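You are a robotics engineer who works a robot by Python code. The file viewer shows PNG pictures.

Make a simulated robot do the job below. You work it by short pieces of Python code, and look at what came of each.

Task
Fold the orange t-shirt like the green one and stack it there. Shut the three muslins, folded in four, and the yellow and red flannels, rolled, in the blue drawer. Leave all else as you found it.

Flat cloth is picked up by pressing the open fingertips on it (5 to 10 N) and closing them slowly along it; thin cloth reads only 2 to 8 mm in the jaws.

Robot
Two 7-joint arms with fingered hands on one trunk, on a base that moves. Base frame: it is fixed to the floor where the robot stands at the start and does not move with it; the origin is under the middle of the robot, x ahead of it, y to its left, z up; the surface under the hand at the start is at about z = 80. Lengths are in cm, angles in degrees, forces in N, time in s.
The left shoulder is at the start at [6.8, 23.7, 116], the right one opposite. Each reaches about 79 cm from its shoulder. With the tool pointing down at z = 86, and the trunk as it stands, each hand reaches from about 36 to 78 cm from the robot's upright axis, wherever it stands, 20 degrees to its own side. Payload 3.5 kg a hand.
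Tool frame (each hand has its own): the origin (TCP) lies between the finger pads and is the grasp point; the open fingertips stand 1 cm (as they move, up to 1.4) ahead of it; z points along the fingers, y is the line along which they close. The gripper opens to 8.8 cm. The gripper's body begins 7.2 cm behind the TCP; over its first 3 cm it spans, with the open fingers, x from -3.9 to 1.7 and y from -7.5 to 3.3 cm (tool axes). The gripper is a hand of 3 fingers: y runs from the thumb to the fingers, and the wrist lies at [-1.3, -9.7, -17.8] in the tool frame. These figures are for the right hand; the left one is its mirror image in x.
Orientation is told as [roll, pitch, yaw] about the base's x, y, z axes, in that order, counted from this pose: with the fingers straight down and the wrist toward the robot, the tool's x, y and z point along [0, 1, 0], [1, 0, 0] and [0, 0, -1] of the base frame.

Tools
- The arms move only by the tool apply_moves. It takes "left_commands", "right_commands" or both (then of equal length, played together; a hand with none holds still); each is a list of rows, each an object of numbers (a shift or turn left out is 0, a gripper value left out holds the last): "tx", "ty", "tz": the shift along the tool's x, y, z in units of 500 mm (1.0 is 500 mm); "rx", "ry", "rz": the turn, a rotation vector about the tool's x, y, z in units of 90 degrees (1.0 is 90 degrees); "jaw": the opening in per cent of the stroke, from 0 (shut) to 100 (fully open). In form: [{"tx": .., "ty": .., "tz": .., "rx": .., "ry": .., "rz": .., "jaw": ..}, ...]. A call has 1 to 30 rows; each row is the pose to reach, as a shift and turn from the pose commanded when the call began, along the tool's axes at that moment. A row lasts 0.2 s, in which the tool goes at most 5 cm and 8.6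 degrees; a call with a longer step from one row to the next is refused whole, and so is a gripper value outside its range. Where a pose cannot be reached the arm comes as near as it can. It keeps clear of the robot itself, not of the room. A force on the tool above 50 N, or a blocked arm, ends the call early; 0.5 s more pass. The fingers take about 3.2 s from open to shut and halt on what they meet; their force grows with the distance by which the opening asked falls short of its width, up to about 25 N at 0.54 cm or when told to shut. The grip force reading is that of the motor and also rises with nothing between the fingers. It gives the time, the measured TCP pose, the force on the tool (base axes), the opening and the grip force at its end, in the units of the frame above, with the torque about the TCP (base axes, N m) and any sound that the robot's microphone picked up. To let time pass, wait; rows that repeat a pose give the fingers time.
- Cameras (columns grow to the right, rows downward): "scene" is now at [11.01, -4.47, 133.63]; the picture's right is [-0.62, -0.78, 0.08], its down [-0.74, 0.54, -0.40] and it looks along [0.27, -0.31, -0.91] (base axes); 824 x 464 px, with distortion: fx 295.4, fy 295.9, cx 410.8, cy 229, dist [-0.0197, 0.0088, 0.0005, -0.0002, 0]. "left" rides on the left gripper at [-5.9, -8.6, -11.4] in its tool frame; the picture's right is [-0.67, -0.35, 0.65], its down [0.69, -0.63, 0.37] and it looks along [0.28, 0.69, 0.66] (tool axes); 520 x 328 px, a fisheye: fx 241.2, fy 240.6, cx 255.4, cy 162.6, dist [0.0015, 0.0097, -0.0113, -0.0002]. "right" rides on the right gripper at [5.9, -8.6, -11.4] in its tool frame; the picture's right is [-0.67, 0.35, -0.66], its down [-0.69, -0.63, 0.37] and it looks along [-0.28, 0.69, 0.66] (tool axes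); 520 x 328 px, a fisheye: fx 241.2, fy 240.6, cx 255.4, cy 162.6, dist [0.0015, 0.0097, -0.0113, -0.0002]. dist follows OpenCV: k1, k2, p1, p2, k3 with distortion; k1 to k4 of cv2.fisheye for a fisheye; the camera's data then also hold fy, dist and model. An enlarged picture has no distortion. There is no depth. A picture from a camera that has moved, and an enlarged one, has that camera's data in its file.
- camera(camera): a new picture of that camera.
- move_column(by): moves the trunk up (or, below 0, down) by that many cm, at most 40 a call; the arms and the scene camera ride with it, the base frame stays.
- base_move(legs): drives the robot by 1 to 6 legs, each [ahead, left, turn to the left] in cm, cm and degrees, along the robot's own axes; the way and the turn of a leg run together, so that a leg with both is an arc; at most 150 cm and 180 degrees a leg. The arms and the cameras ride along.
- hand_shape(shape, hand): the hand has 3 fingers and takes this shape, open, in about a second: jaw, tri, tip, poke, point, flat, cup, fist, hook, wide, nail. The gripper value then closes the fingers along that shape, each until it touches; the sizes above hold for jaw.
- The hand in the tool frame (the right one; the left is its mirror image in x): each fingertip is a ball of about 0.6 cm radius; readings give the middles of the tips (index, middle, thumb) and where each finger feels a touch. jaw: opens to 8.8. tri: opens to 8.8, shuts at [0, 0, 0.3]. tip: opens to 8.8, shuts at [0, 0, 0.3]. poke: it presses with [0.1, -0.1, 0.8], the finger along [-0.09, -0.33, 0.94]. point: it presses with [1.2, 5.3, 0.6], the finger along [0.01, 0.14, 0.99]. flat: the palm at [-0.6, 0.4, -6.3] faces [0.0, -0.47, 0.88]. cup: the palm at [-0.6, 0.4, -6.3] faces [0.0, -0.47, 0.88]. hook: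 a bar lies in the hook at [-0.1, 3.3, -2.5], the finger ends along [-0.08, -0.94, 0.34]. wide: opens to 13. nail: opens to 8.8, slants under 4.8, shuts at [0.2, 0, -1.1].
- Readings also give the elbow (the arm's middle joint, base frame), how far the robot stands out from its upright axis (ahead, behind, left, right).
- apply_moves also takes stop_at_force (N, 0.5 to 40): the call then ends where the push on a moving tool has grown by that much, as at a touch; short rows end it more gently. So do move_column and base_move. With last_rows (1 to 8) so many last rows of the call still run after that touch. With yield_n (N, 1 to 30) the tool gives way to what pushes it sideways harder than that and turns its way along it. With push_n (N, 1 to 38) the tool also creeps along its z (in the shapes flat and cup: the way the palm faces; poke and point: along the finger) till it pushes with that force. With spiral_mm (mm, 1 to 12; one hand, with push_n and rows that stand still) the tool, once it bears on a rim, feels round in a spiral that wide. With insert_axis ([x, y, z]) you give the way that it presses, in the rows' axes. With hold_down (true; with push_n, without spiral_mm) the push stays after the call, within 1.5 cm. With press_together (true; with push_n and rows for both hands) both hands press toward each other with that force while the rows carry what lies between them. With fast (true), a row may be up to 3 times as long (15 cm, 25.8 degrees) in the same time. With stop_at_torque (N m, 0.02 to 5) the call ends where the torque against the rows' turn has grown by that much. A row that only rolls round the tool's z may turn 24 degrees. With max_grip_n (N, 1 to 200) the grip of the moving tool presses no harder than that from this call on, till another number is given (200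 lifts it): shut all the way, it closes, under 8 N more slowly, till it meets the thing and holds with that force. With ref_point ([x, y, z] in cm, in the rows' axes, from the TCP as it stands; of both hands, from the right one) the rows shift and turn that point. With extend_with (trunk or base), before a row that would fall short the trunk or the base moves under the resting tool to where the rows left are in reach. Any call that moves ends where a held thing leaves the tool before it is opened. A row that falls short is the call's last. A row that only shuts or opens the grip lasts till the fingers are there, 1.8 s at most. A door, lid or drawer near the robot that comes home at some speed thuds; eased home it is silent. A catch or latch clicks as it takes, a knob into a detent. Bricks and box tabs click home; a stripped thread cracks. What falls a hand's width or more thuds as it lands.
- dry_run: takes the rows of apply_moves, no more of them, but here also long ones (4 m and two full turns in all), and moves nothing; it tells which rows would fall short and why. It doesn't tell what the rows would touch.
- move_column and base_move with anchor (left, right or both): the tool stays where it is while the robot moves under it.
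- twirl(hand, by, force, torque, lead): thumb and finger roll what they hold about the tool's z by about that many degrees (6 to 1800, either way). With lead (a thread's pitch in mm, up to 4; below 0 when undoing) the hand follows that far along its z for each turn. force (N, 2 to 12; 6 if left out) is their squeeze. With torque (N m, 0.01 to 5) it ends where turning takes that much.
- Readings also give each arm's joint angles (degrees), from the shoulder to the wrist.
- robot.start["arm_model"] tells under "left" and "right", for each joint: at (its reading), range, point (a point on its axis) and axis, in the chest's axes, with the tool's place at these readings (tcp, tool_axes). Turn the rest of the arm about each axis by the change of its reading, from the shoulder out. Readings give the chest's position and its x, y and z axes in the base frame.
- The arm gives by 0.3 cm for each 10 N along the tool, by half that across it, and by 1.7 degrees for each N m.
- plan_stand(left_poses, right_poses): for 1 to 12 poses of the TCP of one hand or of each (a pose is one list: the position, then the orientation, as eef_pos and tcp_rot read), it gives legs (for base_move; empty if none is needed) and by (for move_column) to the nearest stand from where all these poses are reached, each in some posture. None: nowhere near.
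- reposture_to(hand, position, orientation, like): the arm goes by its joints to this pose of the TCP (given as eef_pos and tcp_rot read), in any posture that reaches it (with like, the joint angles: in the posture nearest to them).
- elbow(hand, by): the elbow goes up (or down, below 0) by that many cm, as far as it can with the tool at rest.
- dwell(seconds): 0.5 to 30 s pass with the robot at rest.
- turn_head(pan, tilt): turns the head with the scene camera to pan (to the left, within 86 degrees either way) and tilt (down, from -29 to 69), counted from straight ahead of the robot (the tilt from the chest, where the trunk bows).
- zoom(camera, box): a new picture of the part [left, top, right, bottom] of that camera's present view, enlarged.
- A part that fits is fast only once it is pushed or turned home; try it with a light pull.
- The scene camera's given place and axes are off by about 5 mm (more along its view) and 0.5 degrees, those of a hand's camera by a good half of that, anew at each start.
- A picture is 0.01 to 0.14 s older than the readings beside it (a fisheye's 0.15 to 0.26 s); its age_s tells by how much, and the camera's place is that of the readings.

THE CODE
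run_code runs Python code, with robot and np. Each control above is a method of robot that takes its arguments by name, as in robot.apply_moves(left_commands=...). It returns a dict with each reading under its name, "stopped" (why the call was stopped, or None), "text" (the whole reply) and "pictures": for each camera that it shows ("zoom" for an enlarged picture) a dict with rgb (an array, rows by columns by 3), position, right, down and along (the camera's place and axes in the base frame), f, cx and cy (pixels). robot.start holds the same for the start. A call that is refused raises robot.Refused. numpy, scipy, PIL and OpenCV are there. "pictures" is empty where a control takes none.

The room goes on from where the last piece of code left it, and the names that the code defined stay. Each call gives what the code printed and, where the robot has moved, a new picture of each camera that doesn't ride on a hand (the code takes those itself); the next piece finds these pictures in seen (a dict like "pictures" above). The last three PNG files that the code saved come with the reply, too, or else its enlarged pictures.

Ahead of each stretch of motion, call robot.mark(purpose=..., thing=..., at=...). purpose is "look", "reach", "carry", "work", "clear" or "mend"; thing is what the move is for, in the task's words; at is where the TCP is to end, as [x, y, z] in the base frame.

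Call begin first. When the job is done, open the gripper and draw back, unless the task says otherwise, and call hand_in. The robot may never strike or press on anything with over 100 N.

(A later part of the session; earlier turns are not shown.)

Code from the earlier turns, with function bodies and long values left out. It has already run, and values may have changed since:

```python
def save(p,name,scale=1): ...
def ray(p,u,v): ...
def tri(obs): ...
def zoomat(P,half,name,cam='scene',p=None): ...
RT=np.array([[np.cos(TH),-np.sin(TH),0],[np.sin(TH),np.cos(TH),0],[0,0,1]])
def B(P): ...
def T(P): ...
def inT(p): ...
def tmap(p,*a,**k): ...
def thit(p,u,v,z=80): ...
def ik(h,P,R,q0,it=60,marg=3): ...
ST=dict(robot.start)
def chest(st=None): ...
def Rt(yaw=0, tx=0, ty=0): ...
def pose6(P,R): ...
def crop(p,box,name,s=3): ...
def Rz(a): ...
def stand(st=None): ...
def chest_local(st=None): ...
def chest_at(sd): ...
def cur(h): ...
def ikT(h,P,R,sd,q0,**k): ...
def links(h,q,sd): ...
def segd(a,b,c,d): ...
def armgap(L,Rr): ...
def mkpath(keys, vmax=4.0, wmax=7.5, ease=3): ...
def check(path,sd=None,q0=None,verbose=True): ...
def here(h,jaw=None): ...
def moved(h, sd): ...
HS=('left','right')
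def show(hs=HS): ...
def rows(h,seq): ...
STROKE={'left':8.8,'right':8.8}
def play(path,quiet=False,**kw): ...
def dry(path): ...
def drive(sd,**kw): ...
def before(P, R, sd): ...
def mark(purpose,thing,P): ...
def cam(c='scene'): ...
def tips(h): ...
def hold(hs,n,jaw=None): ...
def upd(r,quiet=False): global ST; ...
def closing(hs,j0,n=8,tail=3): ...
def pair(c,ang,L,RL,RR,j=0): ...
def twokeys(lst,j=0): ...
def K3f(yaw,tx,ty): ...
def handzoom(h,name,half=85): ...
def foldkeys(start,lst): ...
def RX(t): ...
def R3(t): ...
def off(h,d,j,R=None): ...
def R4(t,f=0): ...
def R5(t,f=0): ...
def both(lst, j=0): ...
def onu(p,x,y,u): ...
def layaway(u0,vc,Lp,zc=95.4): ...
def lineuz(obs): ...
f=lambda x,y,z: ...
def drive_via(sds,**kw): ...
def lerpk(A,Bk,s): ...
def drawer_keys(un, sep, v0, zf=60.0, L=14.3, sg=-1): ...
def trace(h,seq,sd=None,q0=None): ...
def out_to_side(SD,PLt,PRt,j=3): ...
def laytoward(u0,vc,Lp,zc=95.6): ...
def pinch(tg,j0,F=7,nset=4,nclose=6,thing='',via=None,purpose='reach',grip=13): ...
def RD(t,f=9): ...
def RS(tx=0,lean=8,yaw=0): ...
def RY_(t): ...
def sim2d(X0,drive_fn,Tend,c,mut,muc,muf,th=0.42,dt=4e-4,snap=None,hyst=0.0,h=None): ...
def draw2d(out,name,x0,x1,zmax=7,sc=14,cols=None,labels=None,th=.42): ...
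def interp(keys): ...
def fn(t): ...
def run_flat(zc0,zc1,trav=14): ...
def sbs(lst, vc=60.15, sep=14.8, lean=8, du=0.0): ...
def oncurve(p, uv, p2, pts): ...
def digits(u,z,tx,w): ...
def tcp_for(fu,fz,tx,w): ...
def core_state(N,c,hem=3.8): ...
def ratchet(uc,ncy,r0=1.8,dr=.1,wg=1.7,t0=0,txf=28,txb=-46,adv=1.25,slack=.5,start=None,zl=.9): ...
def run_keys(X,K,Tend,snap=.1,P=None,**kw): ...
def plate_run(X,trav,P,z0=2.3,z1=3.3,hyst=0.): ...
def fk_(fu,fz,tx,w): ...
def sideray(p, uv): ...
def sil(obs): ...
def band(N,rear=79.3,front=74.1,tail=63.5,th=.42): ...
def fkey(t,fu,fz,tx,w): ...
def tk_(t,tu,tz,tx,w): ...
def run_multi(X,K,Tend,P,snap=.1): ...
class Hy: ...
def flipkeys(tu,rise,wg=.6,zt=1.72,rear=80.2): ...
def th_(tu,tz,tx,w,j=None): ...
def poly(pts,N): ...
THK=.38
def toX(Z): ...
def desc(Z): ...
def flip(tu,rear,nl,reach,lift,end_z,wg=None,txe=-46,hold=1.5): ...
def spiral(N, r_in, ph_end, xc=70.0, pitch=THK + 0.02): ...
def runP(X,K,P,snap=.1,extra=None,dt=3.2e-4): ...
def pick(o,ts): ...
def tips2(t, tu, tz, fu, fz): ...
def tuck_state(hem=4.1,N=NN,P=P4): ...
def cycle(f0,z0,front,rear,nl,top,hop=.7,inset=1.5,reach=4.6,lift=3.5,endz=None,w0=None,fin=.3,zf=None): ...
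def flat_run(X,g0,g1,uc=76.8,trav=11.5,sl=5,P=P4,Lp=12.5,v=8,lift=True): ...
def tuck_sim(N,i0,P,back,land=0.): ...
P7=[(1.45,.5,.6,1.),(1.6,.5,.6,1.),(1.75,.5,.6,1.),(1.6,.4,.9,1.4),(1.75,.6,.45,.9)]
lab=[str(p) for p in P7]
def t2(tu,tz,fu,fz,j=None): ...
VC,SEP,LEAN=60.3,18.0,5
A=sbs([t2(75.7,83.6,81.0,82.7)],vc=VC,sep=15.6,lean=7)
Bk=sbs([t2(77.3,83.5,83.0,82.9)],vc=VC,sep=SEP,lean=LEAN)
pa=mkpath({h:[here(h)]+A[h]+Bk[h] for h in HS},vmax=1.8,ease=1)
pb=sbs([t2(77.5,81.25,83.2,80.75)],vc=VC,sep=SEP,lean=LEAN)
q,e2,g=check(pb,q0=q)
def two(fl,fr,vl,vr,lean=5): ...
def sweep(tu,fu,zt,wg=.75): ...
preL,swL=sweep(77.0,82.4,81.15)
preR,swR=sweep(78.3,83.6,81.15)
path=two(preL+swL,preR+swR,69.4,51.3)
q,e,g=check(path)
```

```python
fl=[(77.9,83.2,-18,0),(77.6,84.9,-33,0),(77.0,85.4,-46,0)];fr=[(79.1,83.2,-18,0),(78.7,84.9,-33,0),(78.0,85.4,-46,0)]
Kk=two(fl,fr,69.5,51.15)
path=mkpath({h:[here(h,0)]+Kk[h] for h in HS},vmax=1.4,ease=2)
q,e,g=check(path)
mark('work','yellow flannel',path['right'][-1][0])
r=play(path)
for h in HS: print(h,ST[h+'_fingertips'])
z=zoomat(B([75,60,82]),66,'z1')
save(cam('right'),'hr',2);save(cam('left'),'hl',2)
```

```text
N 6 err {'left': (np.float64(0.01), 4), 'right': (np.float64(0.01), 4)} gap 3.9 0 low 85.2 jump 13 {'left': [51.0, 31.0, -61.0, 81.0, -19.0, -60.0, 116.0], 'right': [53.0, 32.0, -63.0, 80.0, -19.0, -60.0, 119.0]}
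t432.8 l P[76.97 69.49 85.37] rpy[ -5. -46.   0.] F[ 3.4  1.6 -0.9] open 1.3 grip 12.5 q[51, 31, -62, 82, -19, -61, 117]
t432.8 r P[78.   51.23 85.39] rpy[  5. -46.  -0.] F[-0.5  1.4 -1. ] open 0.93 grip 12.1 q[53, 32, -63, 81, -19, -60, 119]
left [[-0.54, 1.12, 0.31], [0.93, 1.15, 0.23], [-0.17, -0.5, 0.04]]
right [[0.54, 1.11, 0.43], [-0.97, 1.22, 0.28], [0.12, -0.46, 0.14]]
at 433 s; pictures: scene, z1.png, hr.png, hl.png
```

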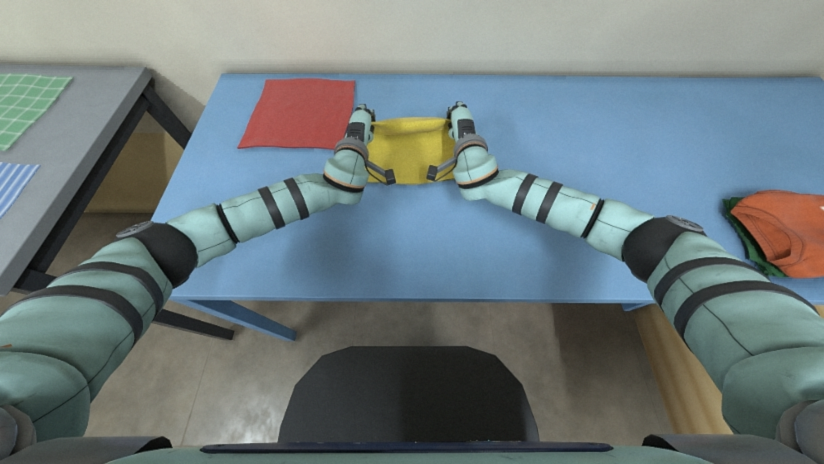

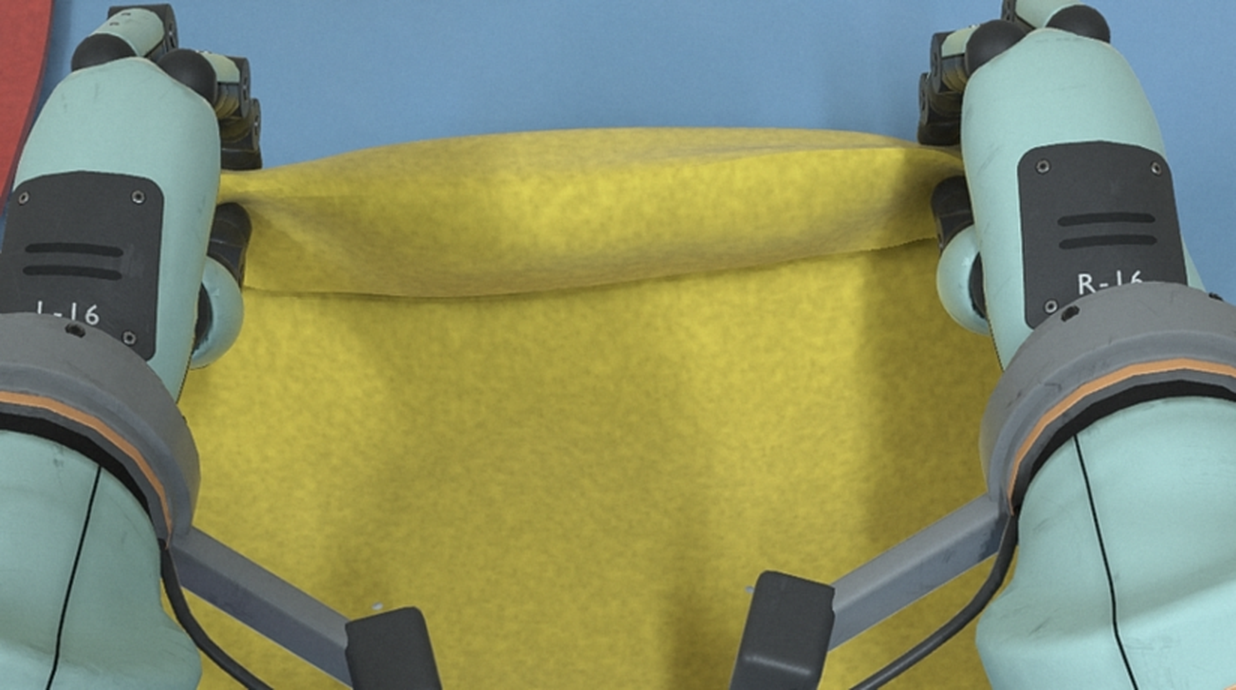

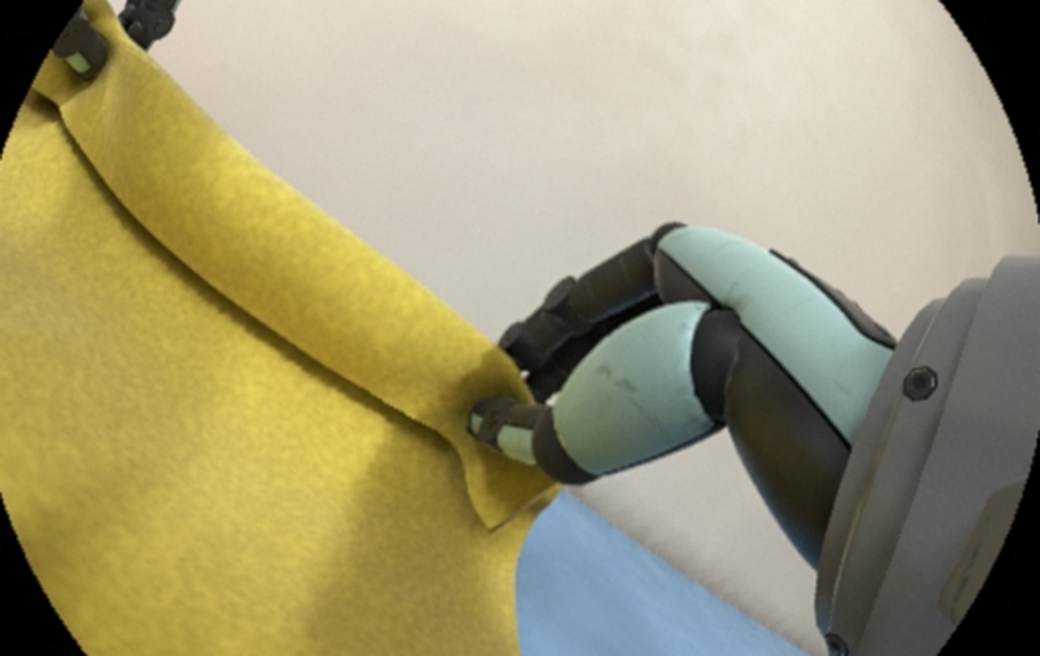

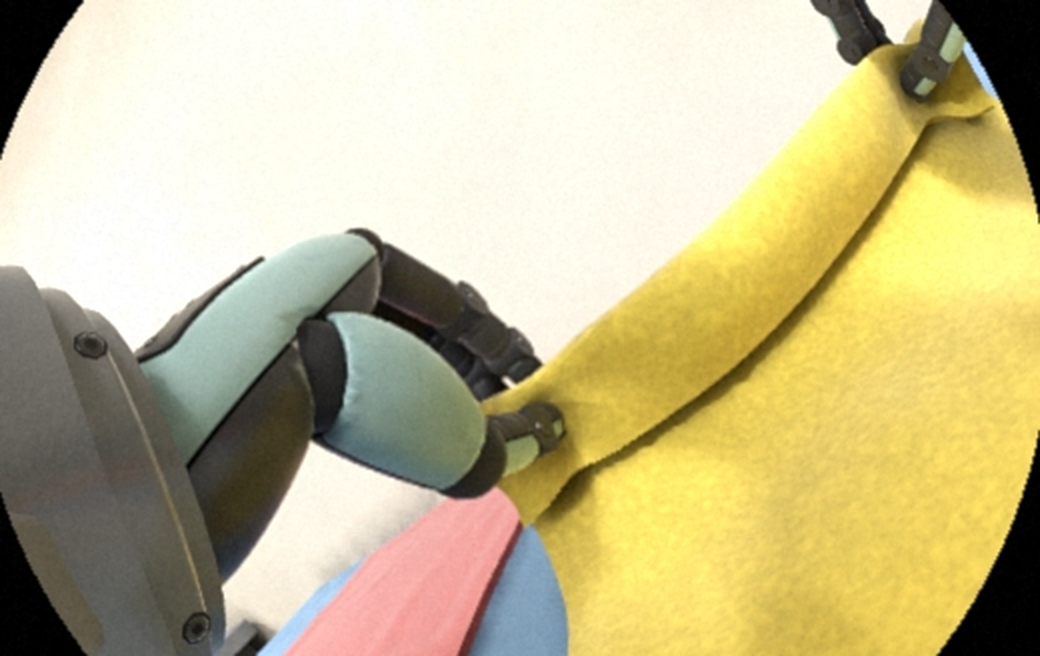

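```python
ps=z;pl=cam('left');pr=cam('right')
hemr=[(62/2,108/2),(90/2,165/2),(135/2,218/2),(200/2,275/2),(290/2,343/2),(380/2,398/2),(440/2,433/2)]
heml=[(580/2,470/2),(650/2,430/2),(730/2,373/2),(810/2,295/2),(870/2,220/2),(925/2,128/2)]
for uv in ((260,289),(400,296),(520,293),(640,280),(760,265),(900,244)): print(oncurve(ps,(uv[0]/1.5,uv[1]/1.5),pr,hemr),oncurve(ps,(uv[0]/1.5,uv[1]/1.5),pl,heml))
print('cornerR',np.round(T(tri([(pr,490/2,530/2),(pl,992/2,110/2)])),1))
for p_,vv,pts in ((pr,47.4,((520,640),(516,580),(525,540),(545,510),(560,492))),(pl,72.4,((567,640),(563,590),(548,552),(530,525)))):
    for uv in pts:
        d=RT.T@ray(p_,uv[0]/2,uv[1]/2);o_=T(p_['position']);print('edge',np.round(o_+d*(vv-o_[1])/d[1],1))
p=cam('scene');print([np.round(thit(p,u_,184,80.2)+[.7,-.55,0],1) for u_ in (400,420)])
a=robot.zoom(camera='right',box=[200,170,320,290])['pictures']['zoom'];save(a,'a',1.2)
b=robot.zoom(camera='left',box=[210,170,330,290])['pictures']['zoom'];save(b,'b',1.2)
```

```text
(array([75.6, 69. , 83.3]), np.float64(8.8)) (array([75.7, 69. , 83.2]), np.float64(0.4))
(array([75.2, 65.4, 83.5]), np.float64(0.3)) (array([75.9, 65.5, 82.8]), np.float64(0.3))
(array([75.4, 62.4, 83.4]), np.float64(0.5)) (array([76.2, 62.5, 82.6]), np.float64(0.5))
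(array([75.7, 59.5, 83.5]), np.float64(0.3)) (array([76.7, 59.4, 82.6]), np.float64(0.5))
(array([76. , 56.5, 83.8]), np.float64(0.5)) (array([76.9, 56.4, 82.9]), np.float64(0.5))
(array([76.2, 53. , 84.3]), np.float64(0.3)) (array([77.2, 52.9, 83.3]), np.float64(0.4))
cornerR [76.  49.4 82.5]
edge [73.8 47.4 81.3]
edge [76.2 47.4 81.8]
edge [77.6 47.4 82.7]
edge [78.  47.4 83.9]
edge [78.1 47.4 84.7]
edge [73.5 72.4 79.5]
edge [75.6 72.4 80.1]
edge [76.8 72.4 81.1]
edge [77.3 72.4 82.1]
[array([64.6, 62.6, 80.2]), array([64.6, 58.1, 80.2])]
at 433 s; pictures: a.png, b.png
```

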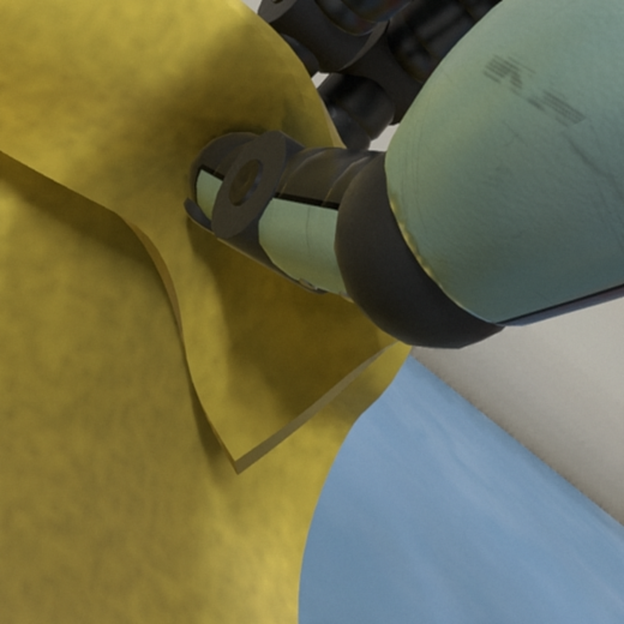

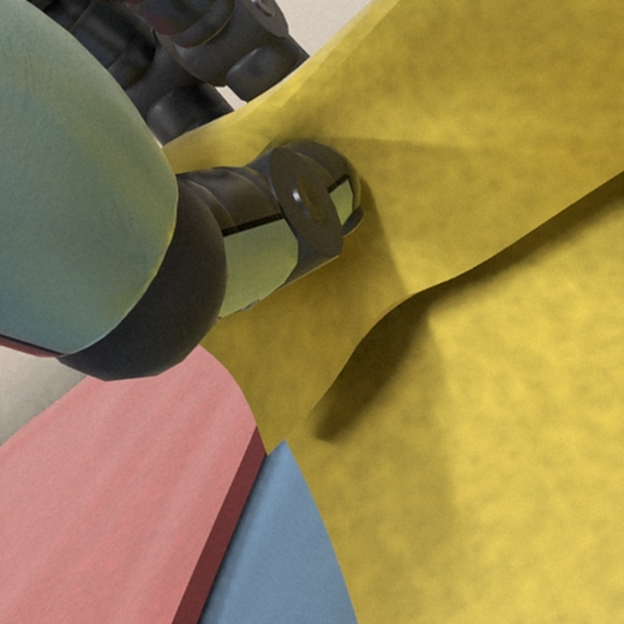

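```python
def lr(lst,d=.5): return [(u-d,z,t,j) for u,z,t,j in lst],[(u+d,z,t,j) for u,z,t,j in lst]
Kk=two(*lr([(78.9,84.2,-47,0),(79.5,83.2,-48,0),(78.8,82.7,-48,0),(77.3,82.4,-48,0),(76.2,82.25,-48,0)]),69.5,51.15)
path=mkpath({h:[here(h,0)]+Kk[h] for h in HS},vmax=1.0,ease=2)
q,e,g=check(path)
mark('work','yellow flannel',path['right'][-1][0])
r=play(path)
z=zoomat(B([75,60,81.5]),66,'z1')
save(cam('right'),'hr',2);save(cam('left'),'hl',2)
```

```text
N 8 err {'left': (np.float64(0.01), 5), 'right': (np.float64(0.01), 5)} gap 4.0 2 low 81.5 jump 4 {'left': [48.0, 29.0, -63.0, 78.0, -28.0, -60.0, 123.0], 'right': [49.0, 30.0, -64.0, 77.0, -28.0, -59.0, 125.0]}
t434.9 l P[75.71 69.52 82.27] rpy[ -5. -48.  -0.] F[ 2.   0.  -0.6] open 1.3 grip 11.9 q[48, 29, -62, 79, -29, -60, 122]
t434.9 r P[76.68 51.14 82.23] rpy[  5. -48.   0.] F[-0.4  1.1 -1.9] open 0.93 grip 12.0 q[49, 30, -64, 78, -28, -60, 125]
at 435 s; pictures: scene, z1.png, hr.png, hl.png
```

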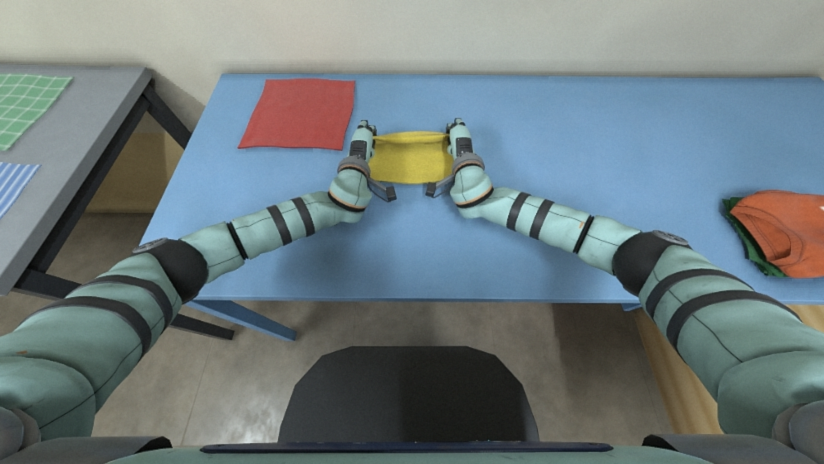

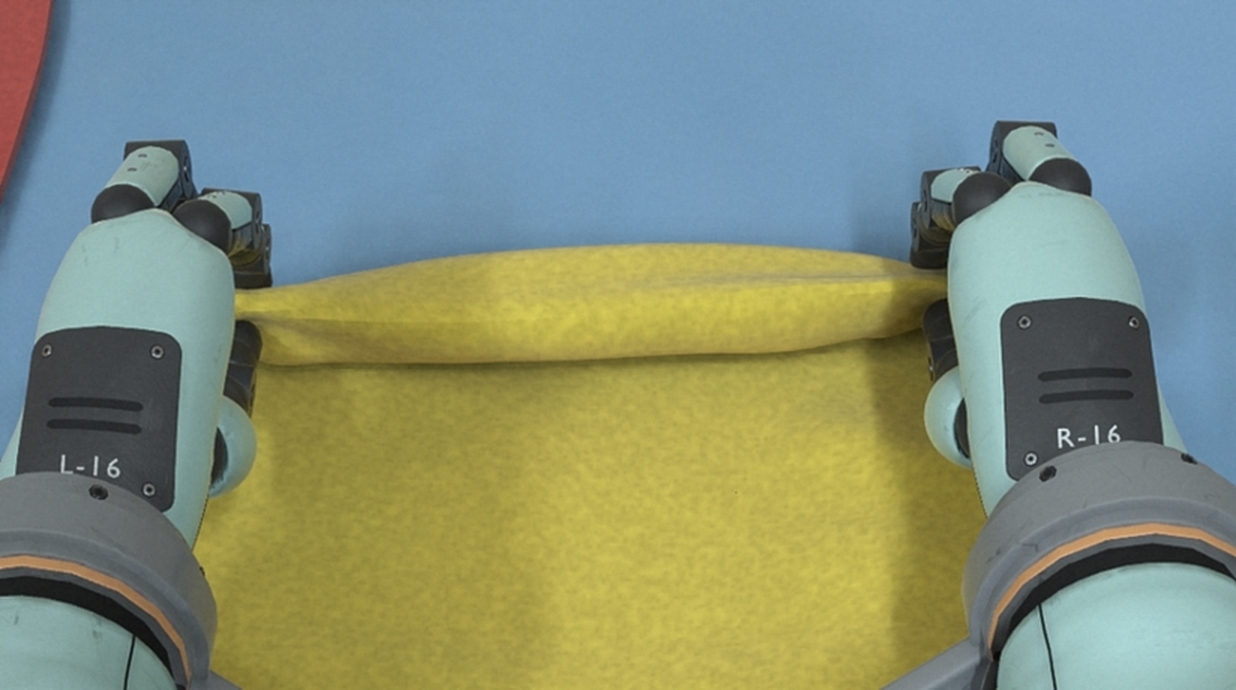

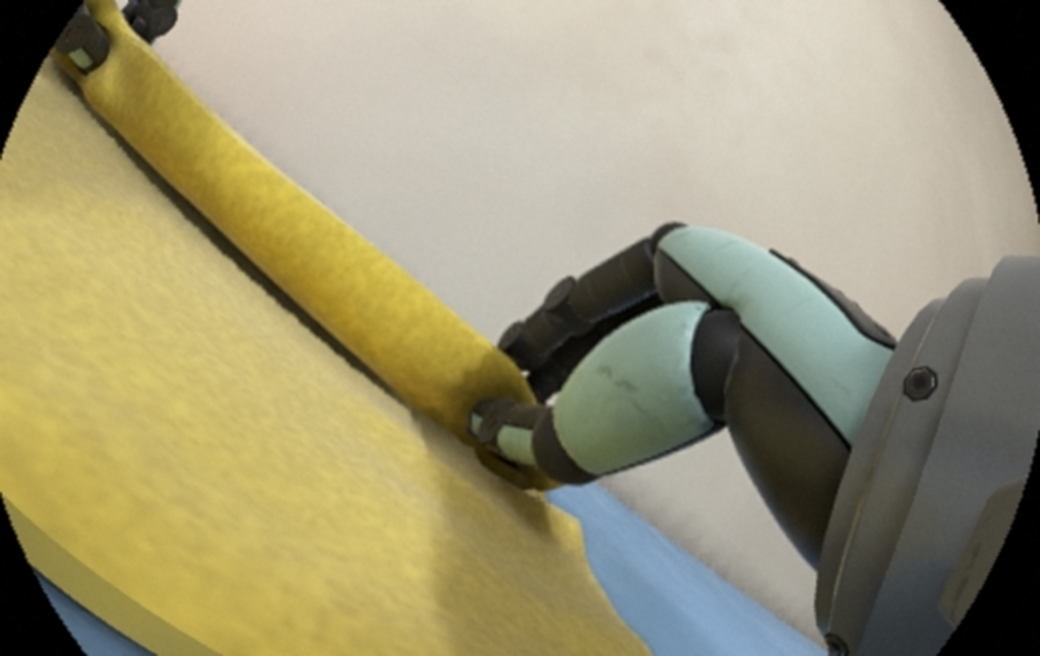

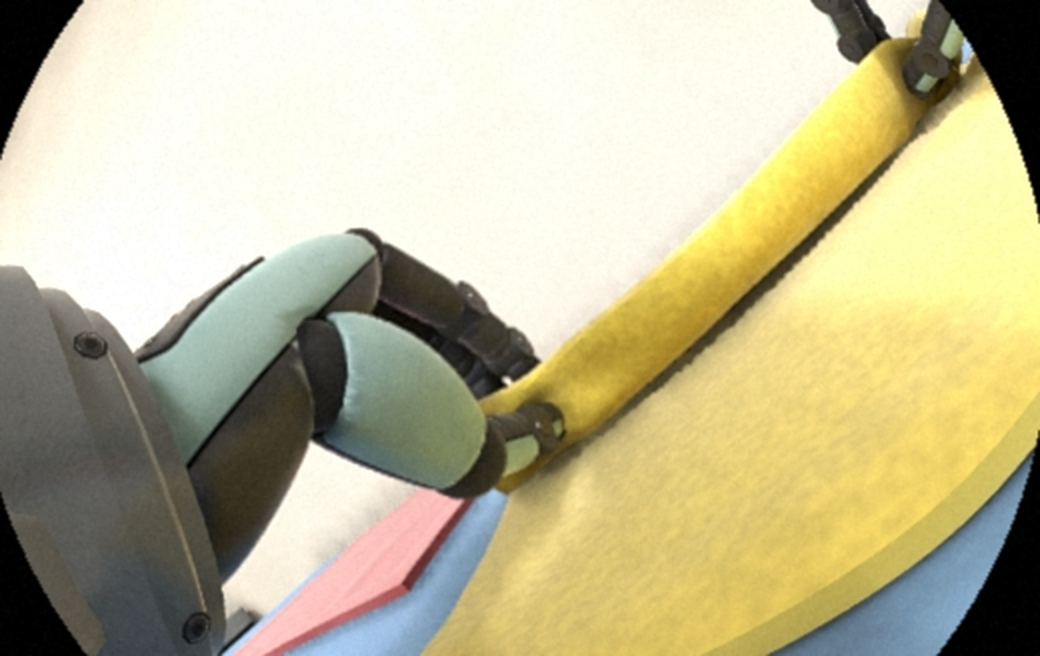

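```python
ps=z;pl=cam('left');pr=cam('right')
sil({'s rear':(ps,(600/1.5,245/1.5)),'s front':(ps,(600/1.5,359/1.5)),'r top':(pr,(300/2,190/2)),'r foot':(pr,(250/2,272/2)),'l top':(pl,(715/2,205/2)),'l foot':(pl,(770/2,275/2))})
p=cam('scene');print([np.round(thit(p,u_,183.5,80.2)+[.7,-.55,0],1) for u_ in (400,420)])
a=robot.zoom(camera='right',box=[210,180,310,280])['pictures']['zoom'];save(a,'a',1.2)
b=robot.zoom(camera='left',box=[210,180,310,280])['pictures']['zoom'];save(b,'b',1.2)
c=robot.zoom(camera='left',box=[420,0,500,80])['pictures']['zoom'];save(c,'c',1.2)
```

```text
s rear [[79.6, 60.5], [78.8, 60.5], [78.0, 60.5]]
s front [[75.6, 60.4], [74.8, 60.4], [74.1, 60.4]]
r top [[223.5, 102.6], [186.1, 91.8], [148.7, 81.0]]
r foot [[78.0, 60.1], [74.3, 59.1], [70.7, 58.2]]
l top [[172.8, 35.6], [146.6, 42.4], [120.5, 49.2]]
l foot [[76.9, 60.7], [73.2, 61.6], [69.5, 62.6]]
[array([64.7, 62.6, 80.2]), array([64.7, 58.1, 80.2])]
at 435 s; pictures: a.png, b.png, c.png
```

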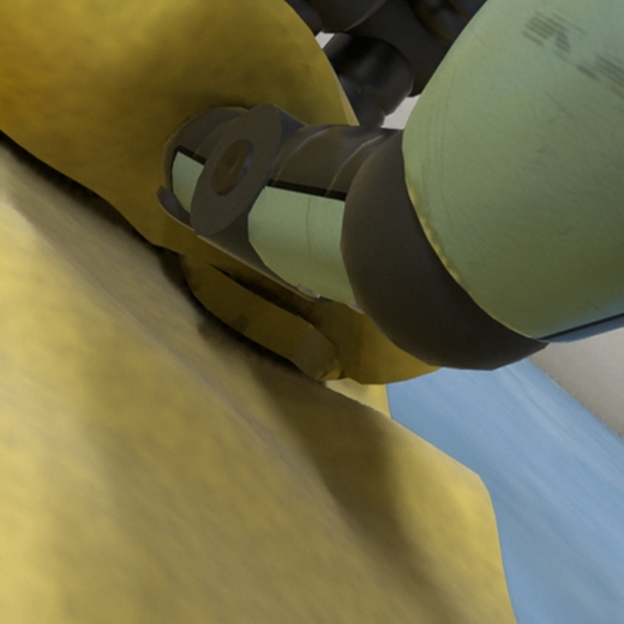

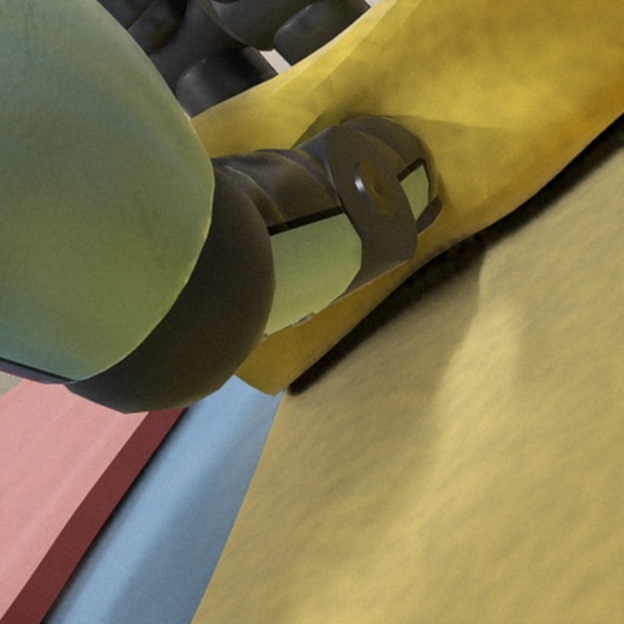

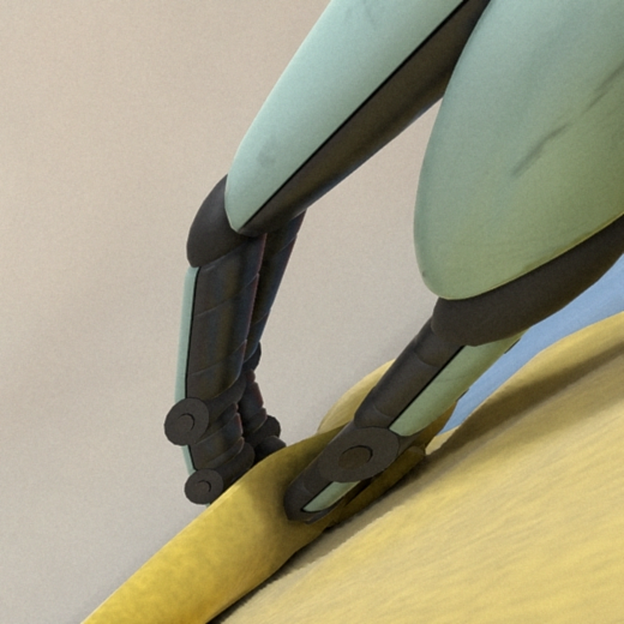

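```python
def st0(N): return poly([[78.6,1.3],[77.6,.62],[76.3,.75],[75.5,1.8],[75.1,2.8],[75.7,3.25],[77.2,2.9],[78.7,2.0],[79.0,.95],[78.2,.2],[55,.2]],N)
def flipB(tu,fu,nl,top,f0,z0,reach=4.4,lift=3.4,endz=2.1,hop=.6,wgd=.65,tx0=-40):
    zt=.6+nl*THK-.1;wg=nl*THK-wgd;zf=.6+(nl+1)*THK+.5;w=fu-tu-1.2
    K=[fkey(0,f0,z0,tx0,2.6),fkey(.5,f0,z0-.3,-18,3.2),fkey(1.1,f0,z0-.3,10,w+.3)];t=1.1
    K+=[tips2(t+hop*.33,f0+1.3-w-1.2,top+1.2,f0+1.3,top+.4),tips2(t+hop*.66,tu-.2,top+.7,fu-.1,top-.4),tips2(t+hop,tu,zt,fu,.72)];t+=hop
    K+=[tips2(t+.2,tu,zt,fu,.72),tips2(t+.8,tu,zt,fu-1.5,.8),tips2(t+1.3,tu,zt,tu+wg+2.0,zt-.2),tk_(t+1.8,tu,zt,-10,wg)]
    u0=K[-1][1];t+=1.8
    K+=[(t+.5,u0-.4,lift-.3,-22,wg),(t+1.0,u0-reach*.55,lift,-42,wg),(t+1.5,u0-reach,endz,-48,wg)]
    fe=u0-reach+wg/2+.5
    K+=[fkey(t+1.9,fe,zf+.2,-33,wg+1.2),fkey(t+2.6,fe,zf,-10,3.2),fkey(t+2.8,fe,zf,-10,3.2)]
    return K,fe,zf
R1={}
for N_,nm in ((21,'s1'),(26,'s2')):
    K,f1,z1=flipB(76.2,80.4,3,3.0,77.6,3.1)
    o=runP(st0(N_),K,P7);print([[float(v) for v in desc(Z).values()] for Z in o[-1][1]],f1,z1);R1[N_]=toX(o[-1][1])
    draw2d(pick(o,(0,1.1,1.5,1.7,2.5,3.0,3.5,4.0,4.5,5.0,6.3)),nm,62,84,zmax=6,sc=10.5,labels=lab)
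```

```text
[[558.0, 70.5, 75.4, 2.3, 62.4], [368.0, 72.4, 77.3, 2.1, 62.2], [545.0, 70.6, 75.7, 2.3, 63.4], [538.0, 71.9, 75.9, 2.5, 62.4], [359.0, 75.5, 79.6, 2.9, 62.2]] 73.32700190724653 2.62
[[360.0, 74.1, 78.6, 2.5, 61.7], [359.0, 74.6, 78.8, 2.7, 61.5], [539.0, 70.6, 75.5, 2.3, 62.5], [536.0, 70.9, 75.5, 2.2, 61.6], [532.0, 70.2, 75.4, 2.3, 62.4]] 73.32700190724653 2.62
at 435 s; pictures: s1.png, s2.png
```

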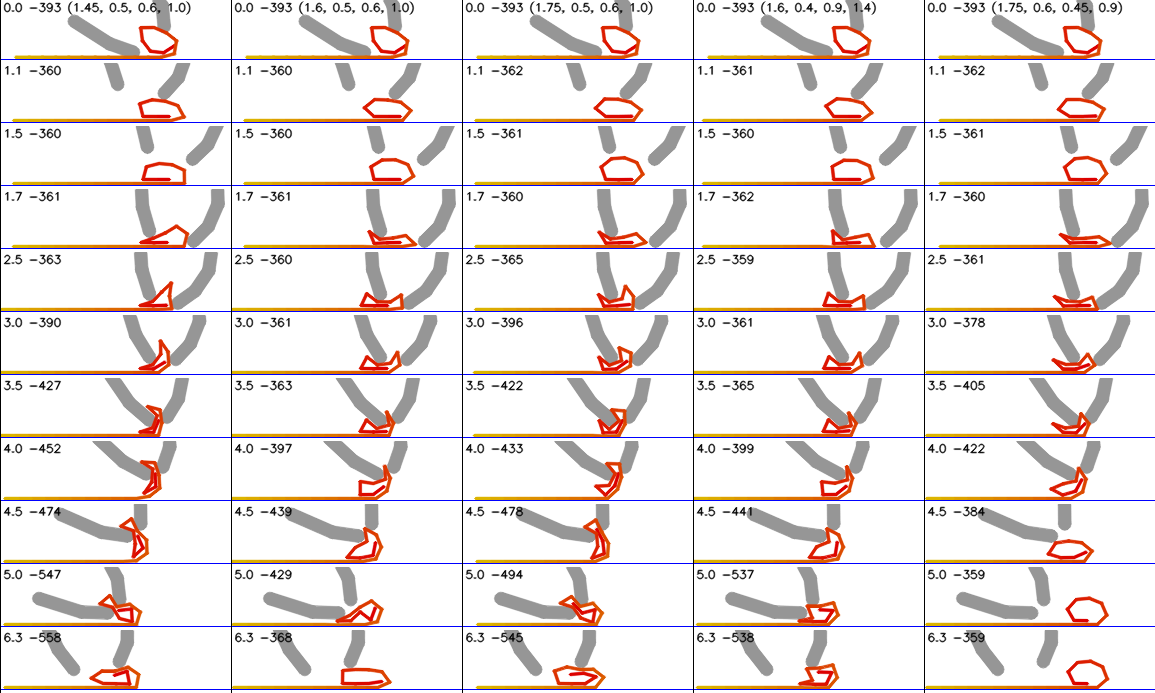

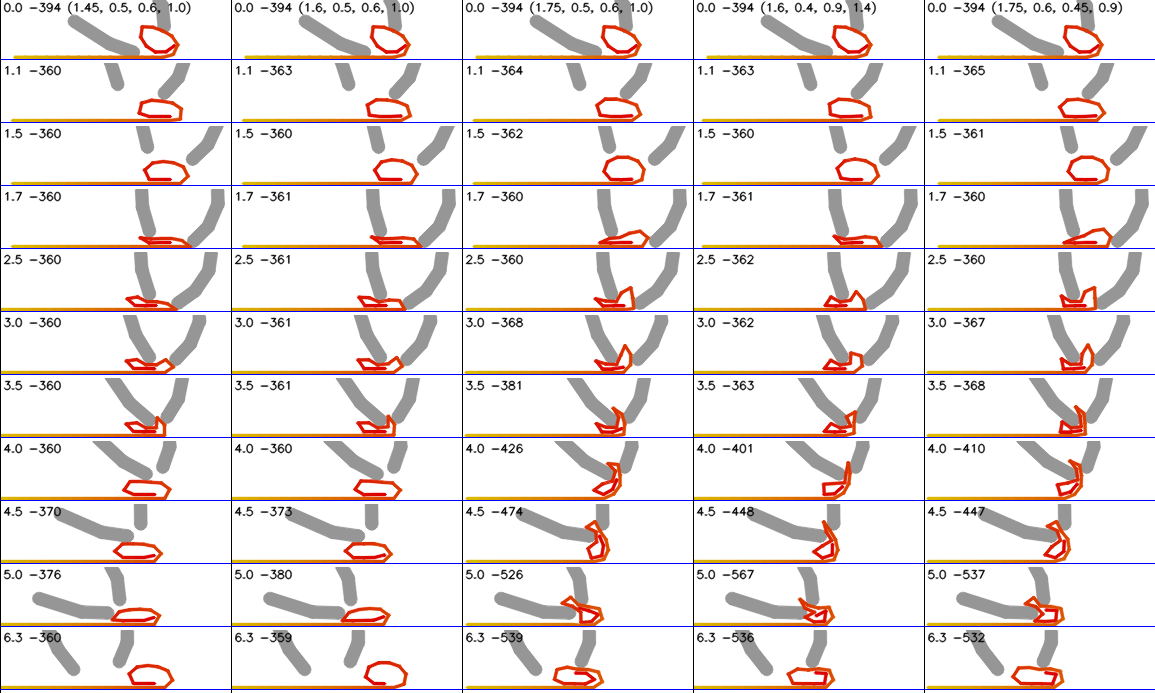

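```python
print(tips('left'),tips('right'))
def rel(fu,fz0,fz1,j0=1.7):
    return [fk_(fu,fz0,-42,j0),fk_(fu-.1,fz0-.2,-34,j0+.4),fk_(fu-.2,fz1+.1,-26,j0+.8),fk_(fu-.25,fz1,-18,j0+1.2),fk_(fu-.25,fz1,-10,j0+1.6),fk_(fu-.25,fz1,-2,j0+1.6),fk_(fu-.25,fz1,6,j0+1.6)]
path=two(rel(76.7,82.85,82.3),rel(77.7,82.85,82.3),69.5,51.15)
check(path)
mark('work','yellow flannel',path['right'][-1][0])
r=play(path)
z=zoomat(B([75,60,81.5]),66,'z1')
save(cam('right'),'hr',2);save(cam('left'),'hl',2)
```

```text
[[76.65160382 68.9514982  82.93145087]
 [76.71093404 70.422761   82.92334571]
 [75.39804701 69.34758667 81.87982867]] [[77.70394955 51.71481865 82.79907989]
 [77.76234008 50.19752472 82.89452442]
 [76.46535053 51.27158272 81.80167607]]
N 7 err {'left': (np.float64(0.02), 6), 'right': (np.float64(0.02), 6)} gap 4.0 4 low 82.8 jump 15 {'left': [68.0, 30.0, -59.0, 69.0, 65.0, -75.0, 76.0], 'right': [71.0, 32.0, -64.0, 67.0, 68.0, -70.0, 76.0]}
t436.7 l P[74.31 69.5  82.71] rpy[-5.  6.  0.] F[ 0.7  1.  -1.6] open 2.75 grip 5.5 q[68, 31, -59, 70, 65, -75, 77]
t436.7 r P[75.3  51.12 82.81] rpy[5. 6. 0.] F[ 0.2 -0.5 -2. ] open 2.77 grip 5.7 q[70, 33, -63, 68, 68, -71, 76]
at 437 s; pictures: scene, z1.png, hr.png, hl.png
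```

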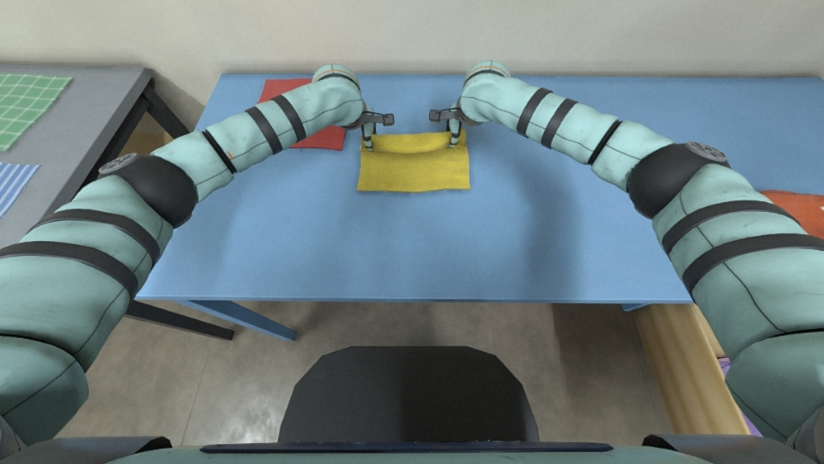

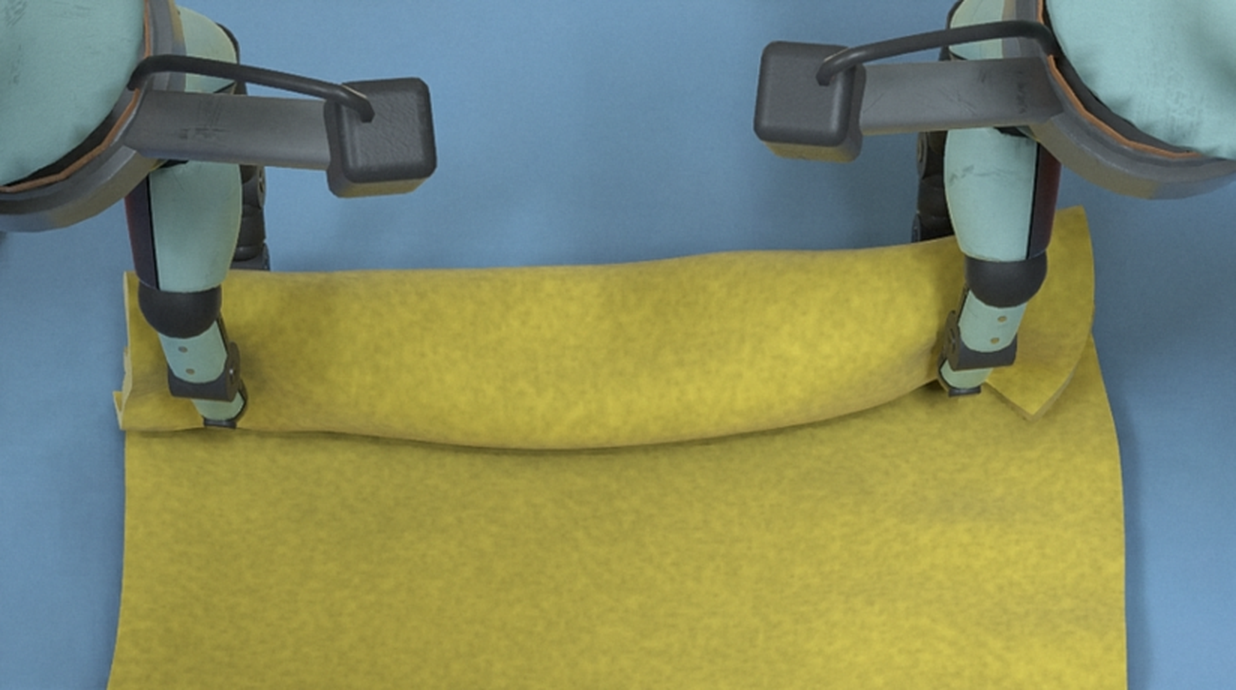

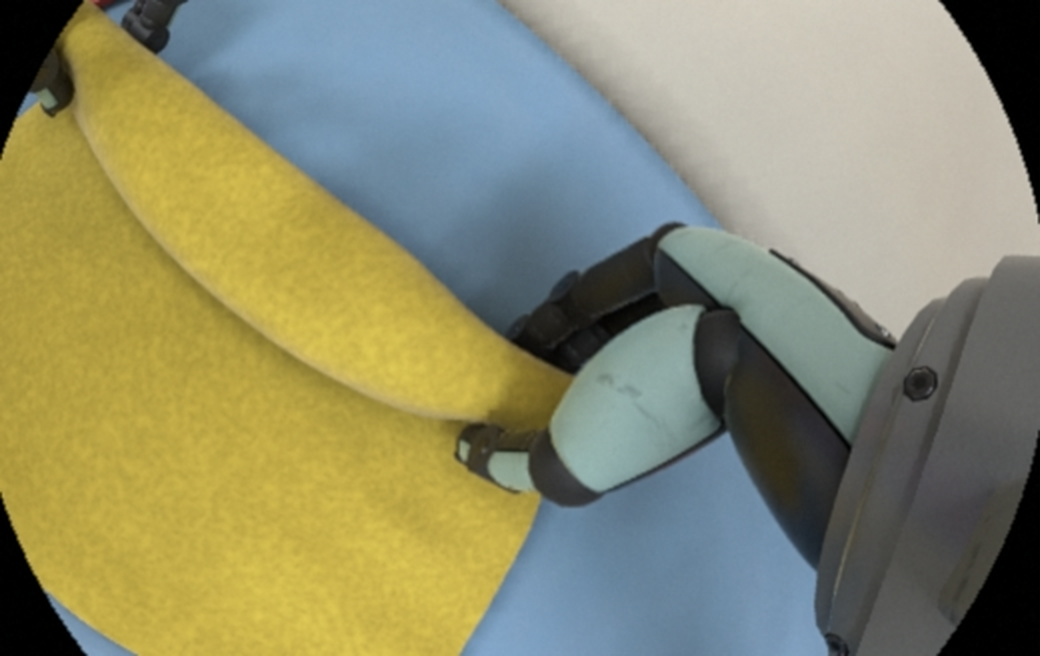

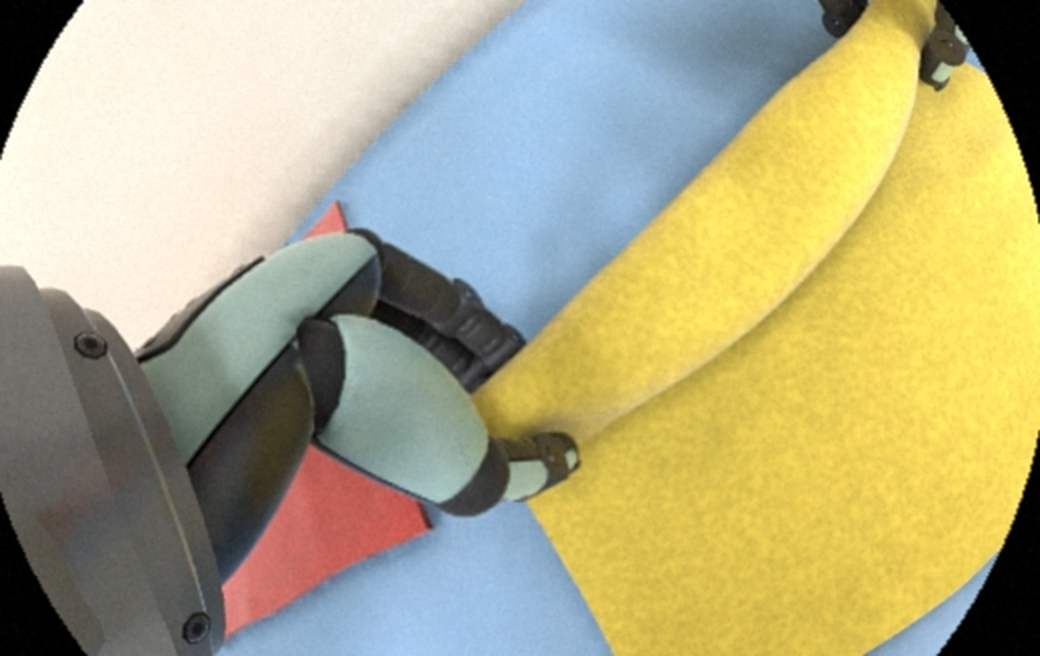

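```python
print(r['text'])
print(np.round(tips('left'),1),np.round(tips('right'),1),STROKE)
ps=z;pl=cam('left');pr=cam('right')
sil({'s rear':(ps,(600/1.5,264/1.5)),'s front':(ps,(600/1.5,449/1.5)),'r top':(pr,(340/2,200/2)),'r foot':(pr,(240/2,322/2)),'l top':(pl,(680/2,200/2)),'l foot':(pl,(790/2,295/2))})
a=zoomat(B([75,70,82]),22,'a');b=zoomat(B([76,50.5,82]),22,'b')
c=robot.zoom(camera='right',box=[0,0,110,90])['pictures']['zoom'];save(c,'c',1.2)
```

```text
t: 436.7
left_eef_pos: [84.66, 56.43, 82.71]
left_tcp_rot: [-5.2, 6.2, -9.2]
left_contact_force: [0.9, 0.9, -1.6]
left_wrist_torque: [-0.22, 0.01, -0.09]
left_opening: 2.75
left_grip_force: 5.5
left_shape: jaw
left_fingertips: [[-0.57, 1.46, 0.23], [0.93, 1.77, 0.15], [-0.06, -1.37, 0.11]]
left_joint angles: [67.7, 30.9, -58.9, 70.3, 65.1, -75.1, 77.1]
left_elbow: [59.5, 83.2, 104.3]
right_eef_pos: [82.64, 38.13, 82.81]
right_tcp_rot: [5.2, 6.1, -9.3]
right_contact_force: [0.1, -0.5, -2.0]
right_wrist_torque: [0.2, -0.04, -0.27]
right_opening: 2.77
right_grip_force: 5.7
right_shape: jaw
right_fingertips: [[0.48, 1.38, 0.17], [-0.87, 1.88, 0.18], [0.12, -1.39, 0.05]]
right_joint angles: [70.4, 32.6, -63.3, 68.3, 67.7, -71.3, 76.3]
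right_elbow: [50.1, 21.3, 105.7]
left joints allow a turn about the tool's z of: [70.0, -60.0]
right joints allow a turn about the tool's z of: [60.0, -70.0]
trunk travel left (down, up): [-23.2, 22.2]
robot x, y, heading: [21.23, 57.98, -9.2]
stands out: [69.0, 26.0, 38.0, 39.0]
chest position: [22.73, 57.53, 115.54]
chest axes: [[0.9783, -0.1561, -0.136], [0.1575, 0.9875, 0.0], [0.1343, -0.0214, 0.9907]]
head pan, tilt: [-0.1, 54.9]
[[75.7 68.9 82.4]
 [76.  70.4 82.3]
 [72.9 69.4 82.8]] [[76.7 51.6 82.5]
 [77.1 50.3 82.4]
 [73.9 51.2 82.9]] {'left': 8.8, 'right': 8.8}
s rear [[79.0, 60.4], [78.1, 60.5], [77.3, 60.5]]
s front [[72.6, 60.4], [71.9, 60.4], [71.2, 60.4]]
r top [[79.5, 59.9], [78.9, 59.7], [78.3, 59.5]]
r foot [[73.2, 59.2], [72.9, 59.0], [72.6, 58.8]]
l top [[78.5, 60.7], [77.9, 60.9], [77.3, 61.1]]
l foot [[72.6, 60.6], [72.3, 60.8], [72.0, 61.0]]
at 437 s; pictures: a.png, b.png, c.png
```

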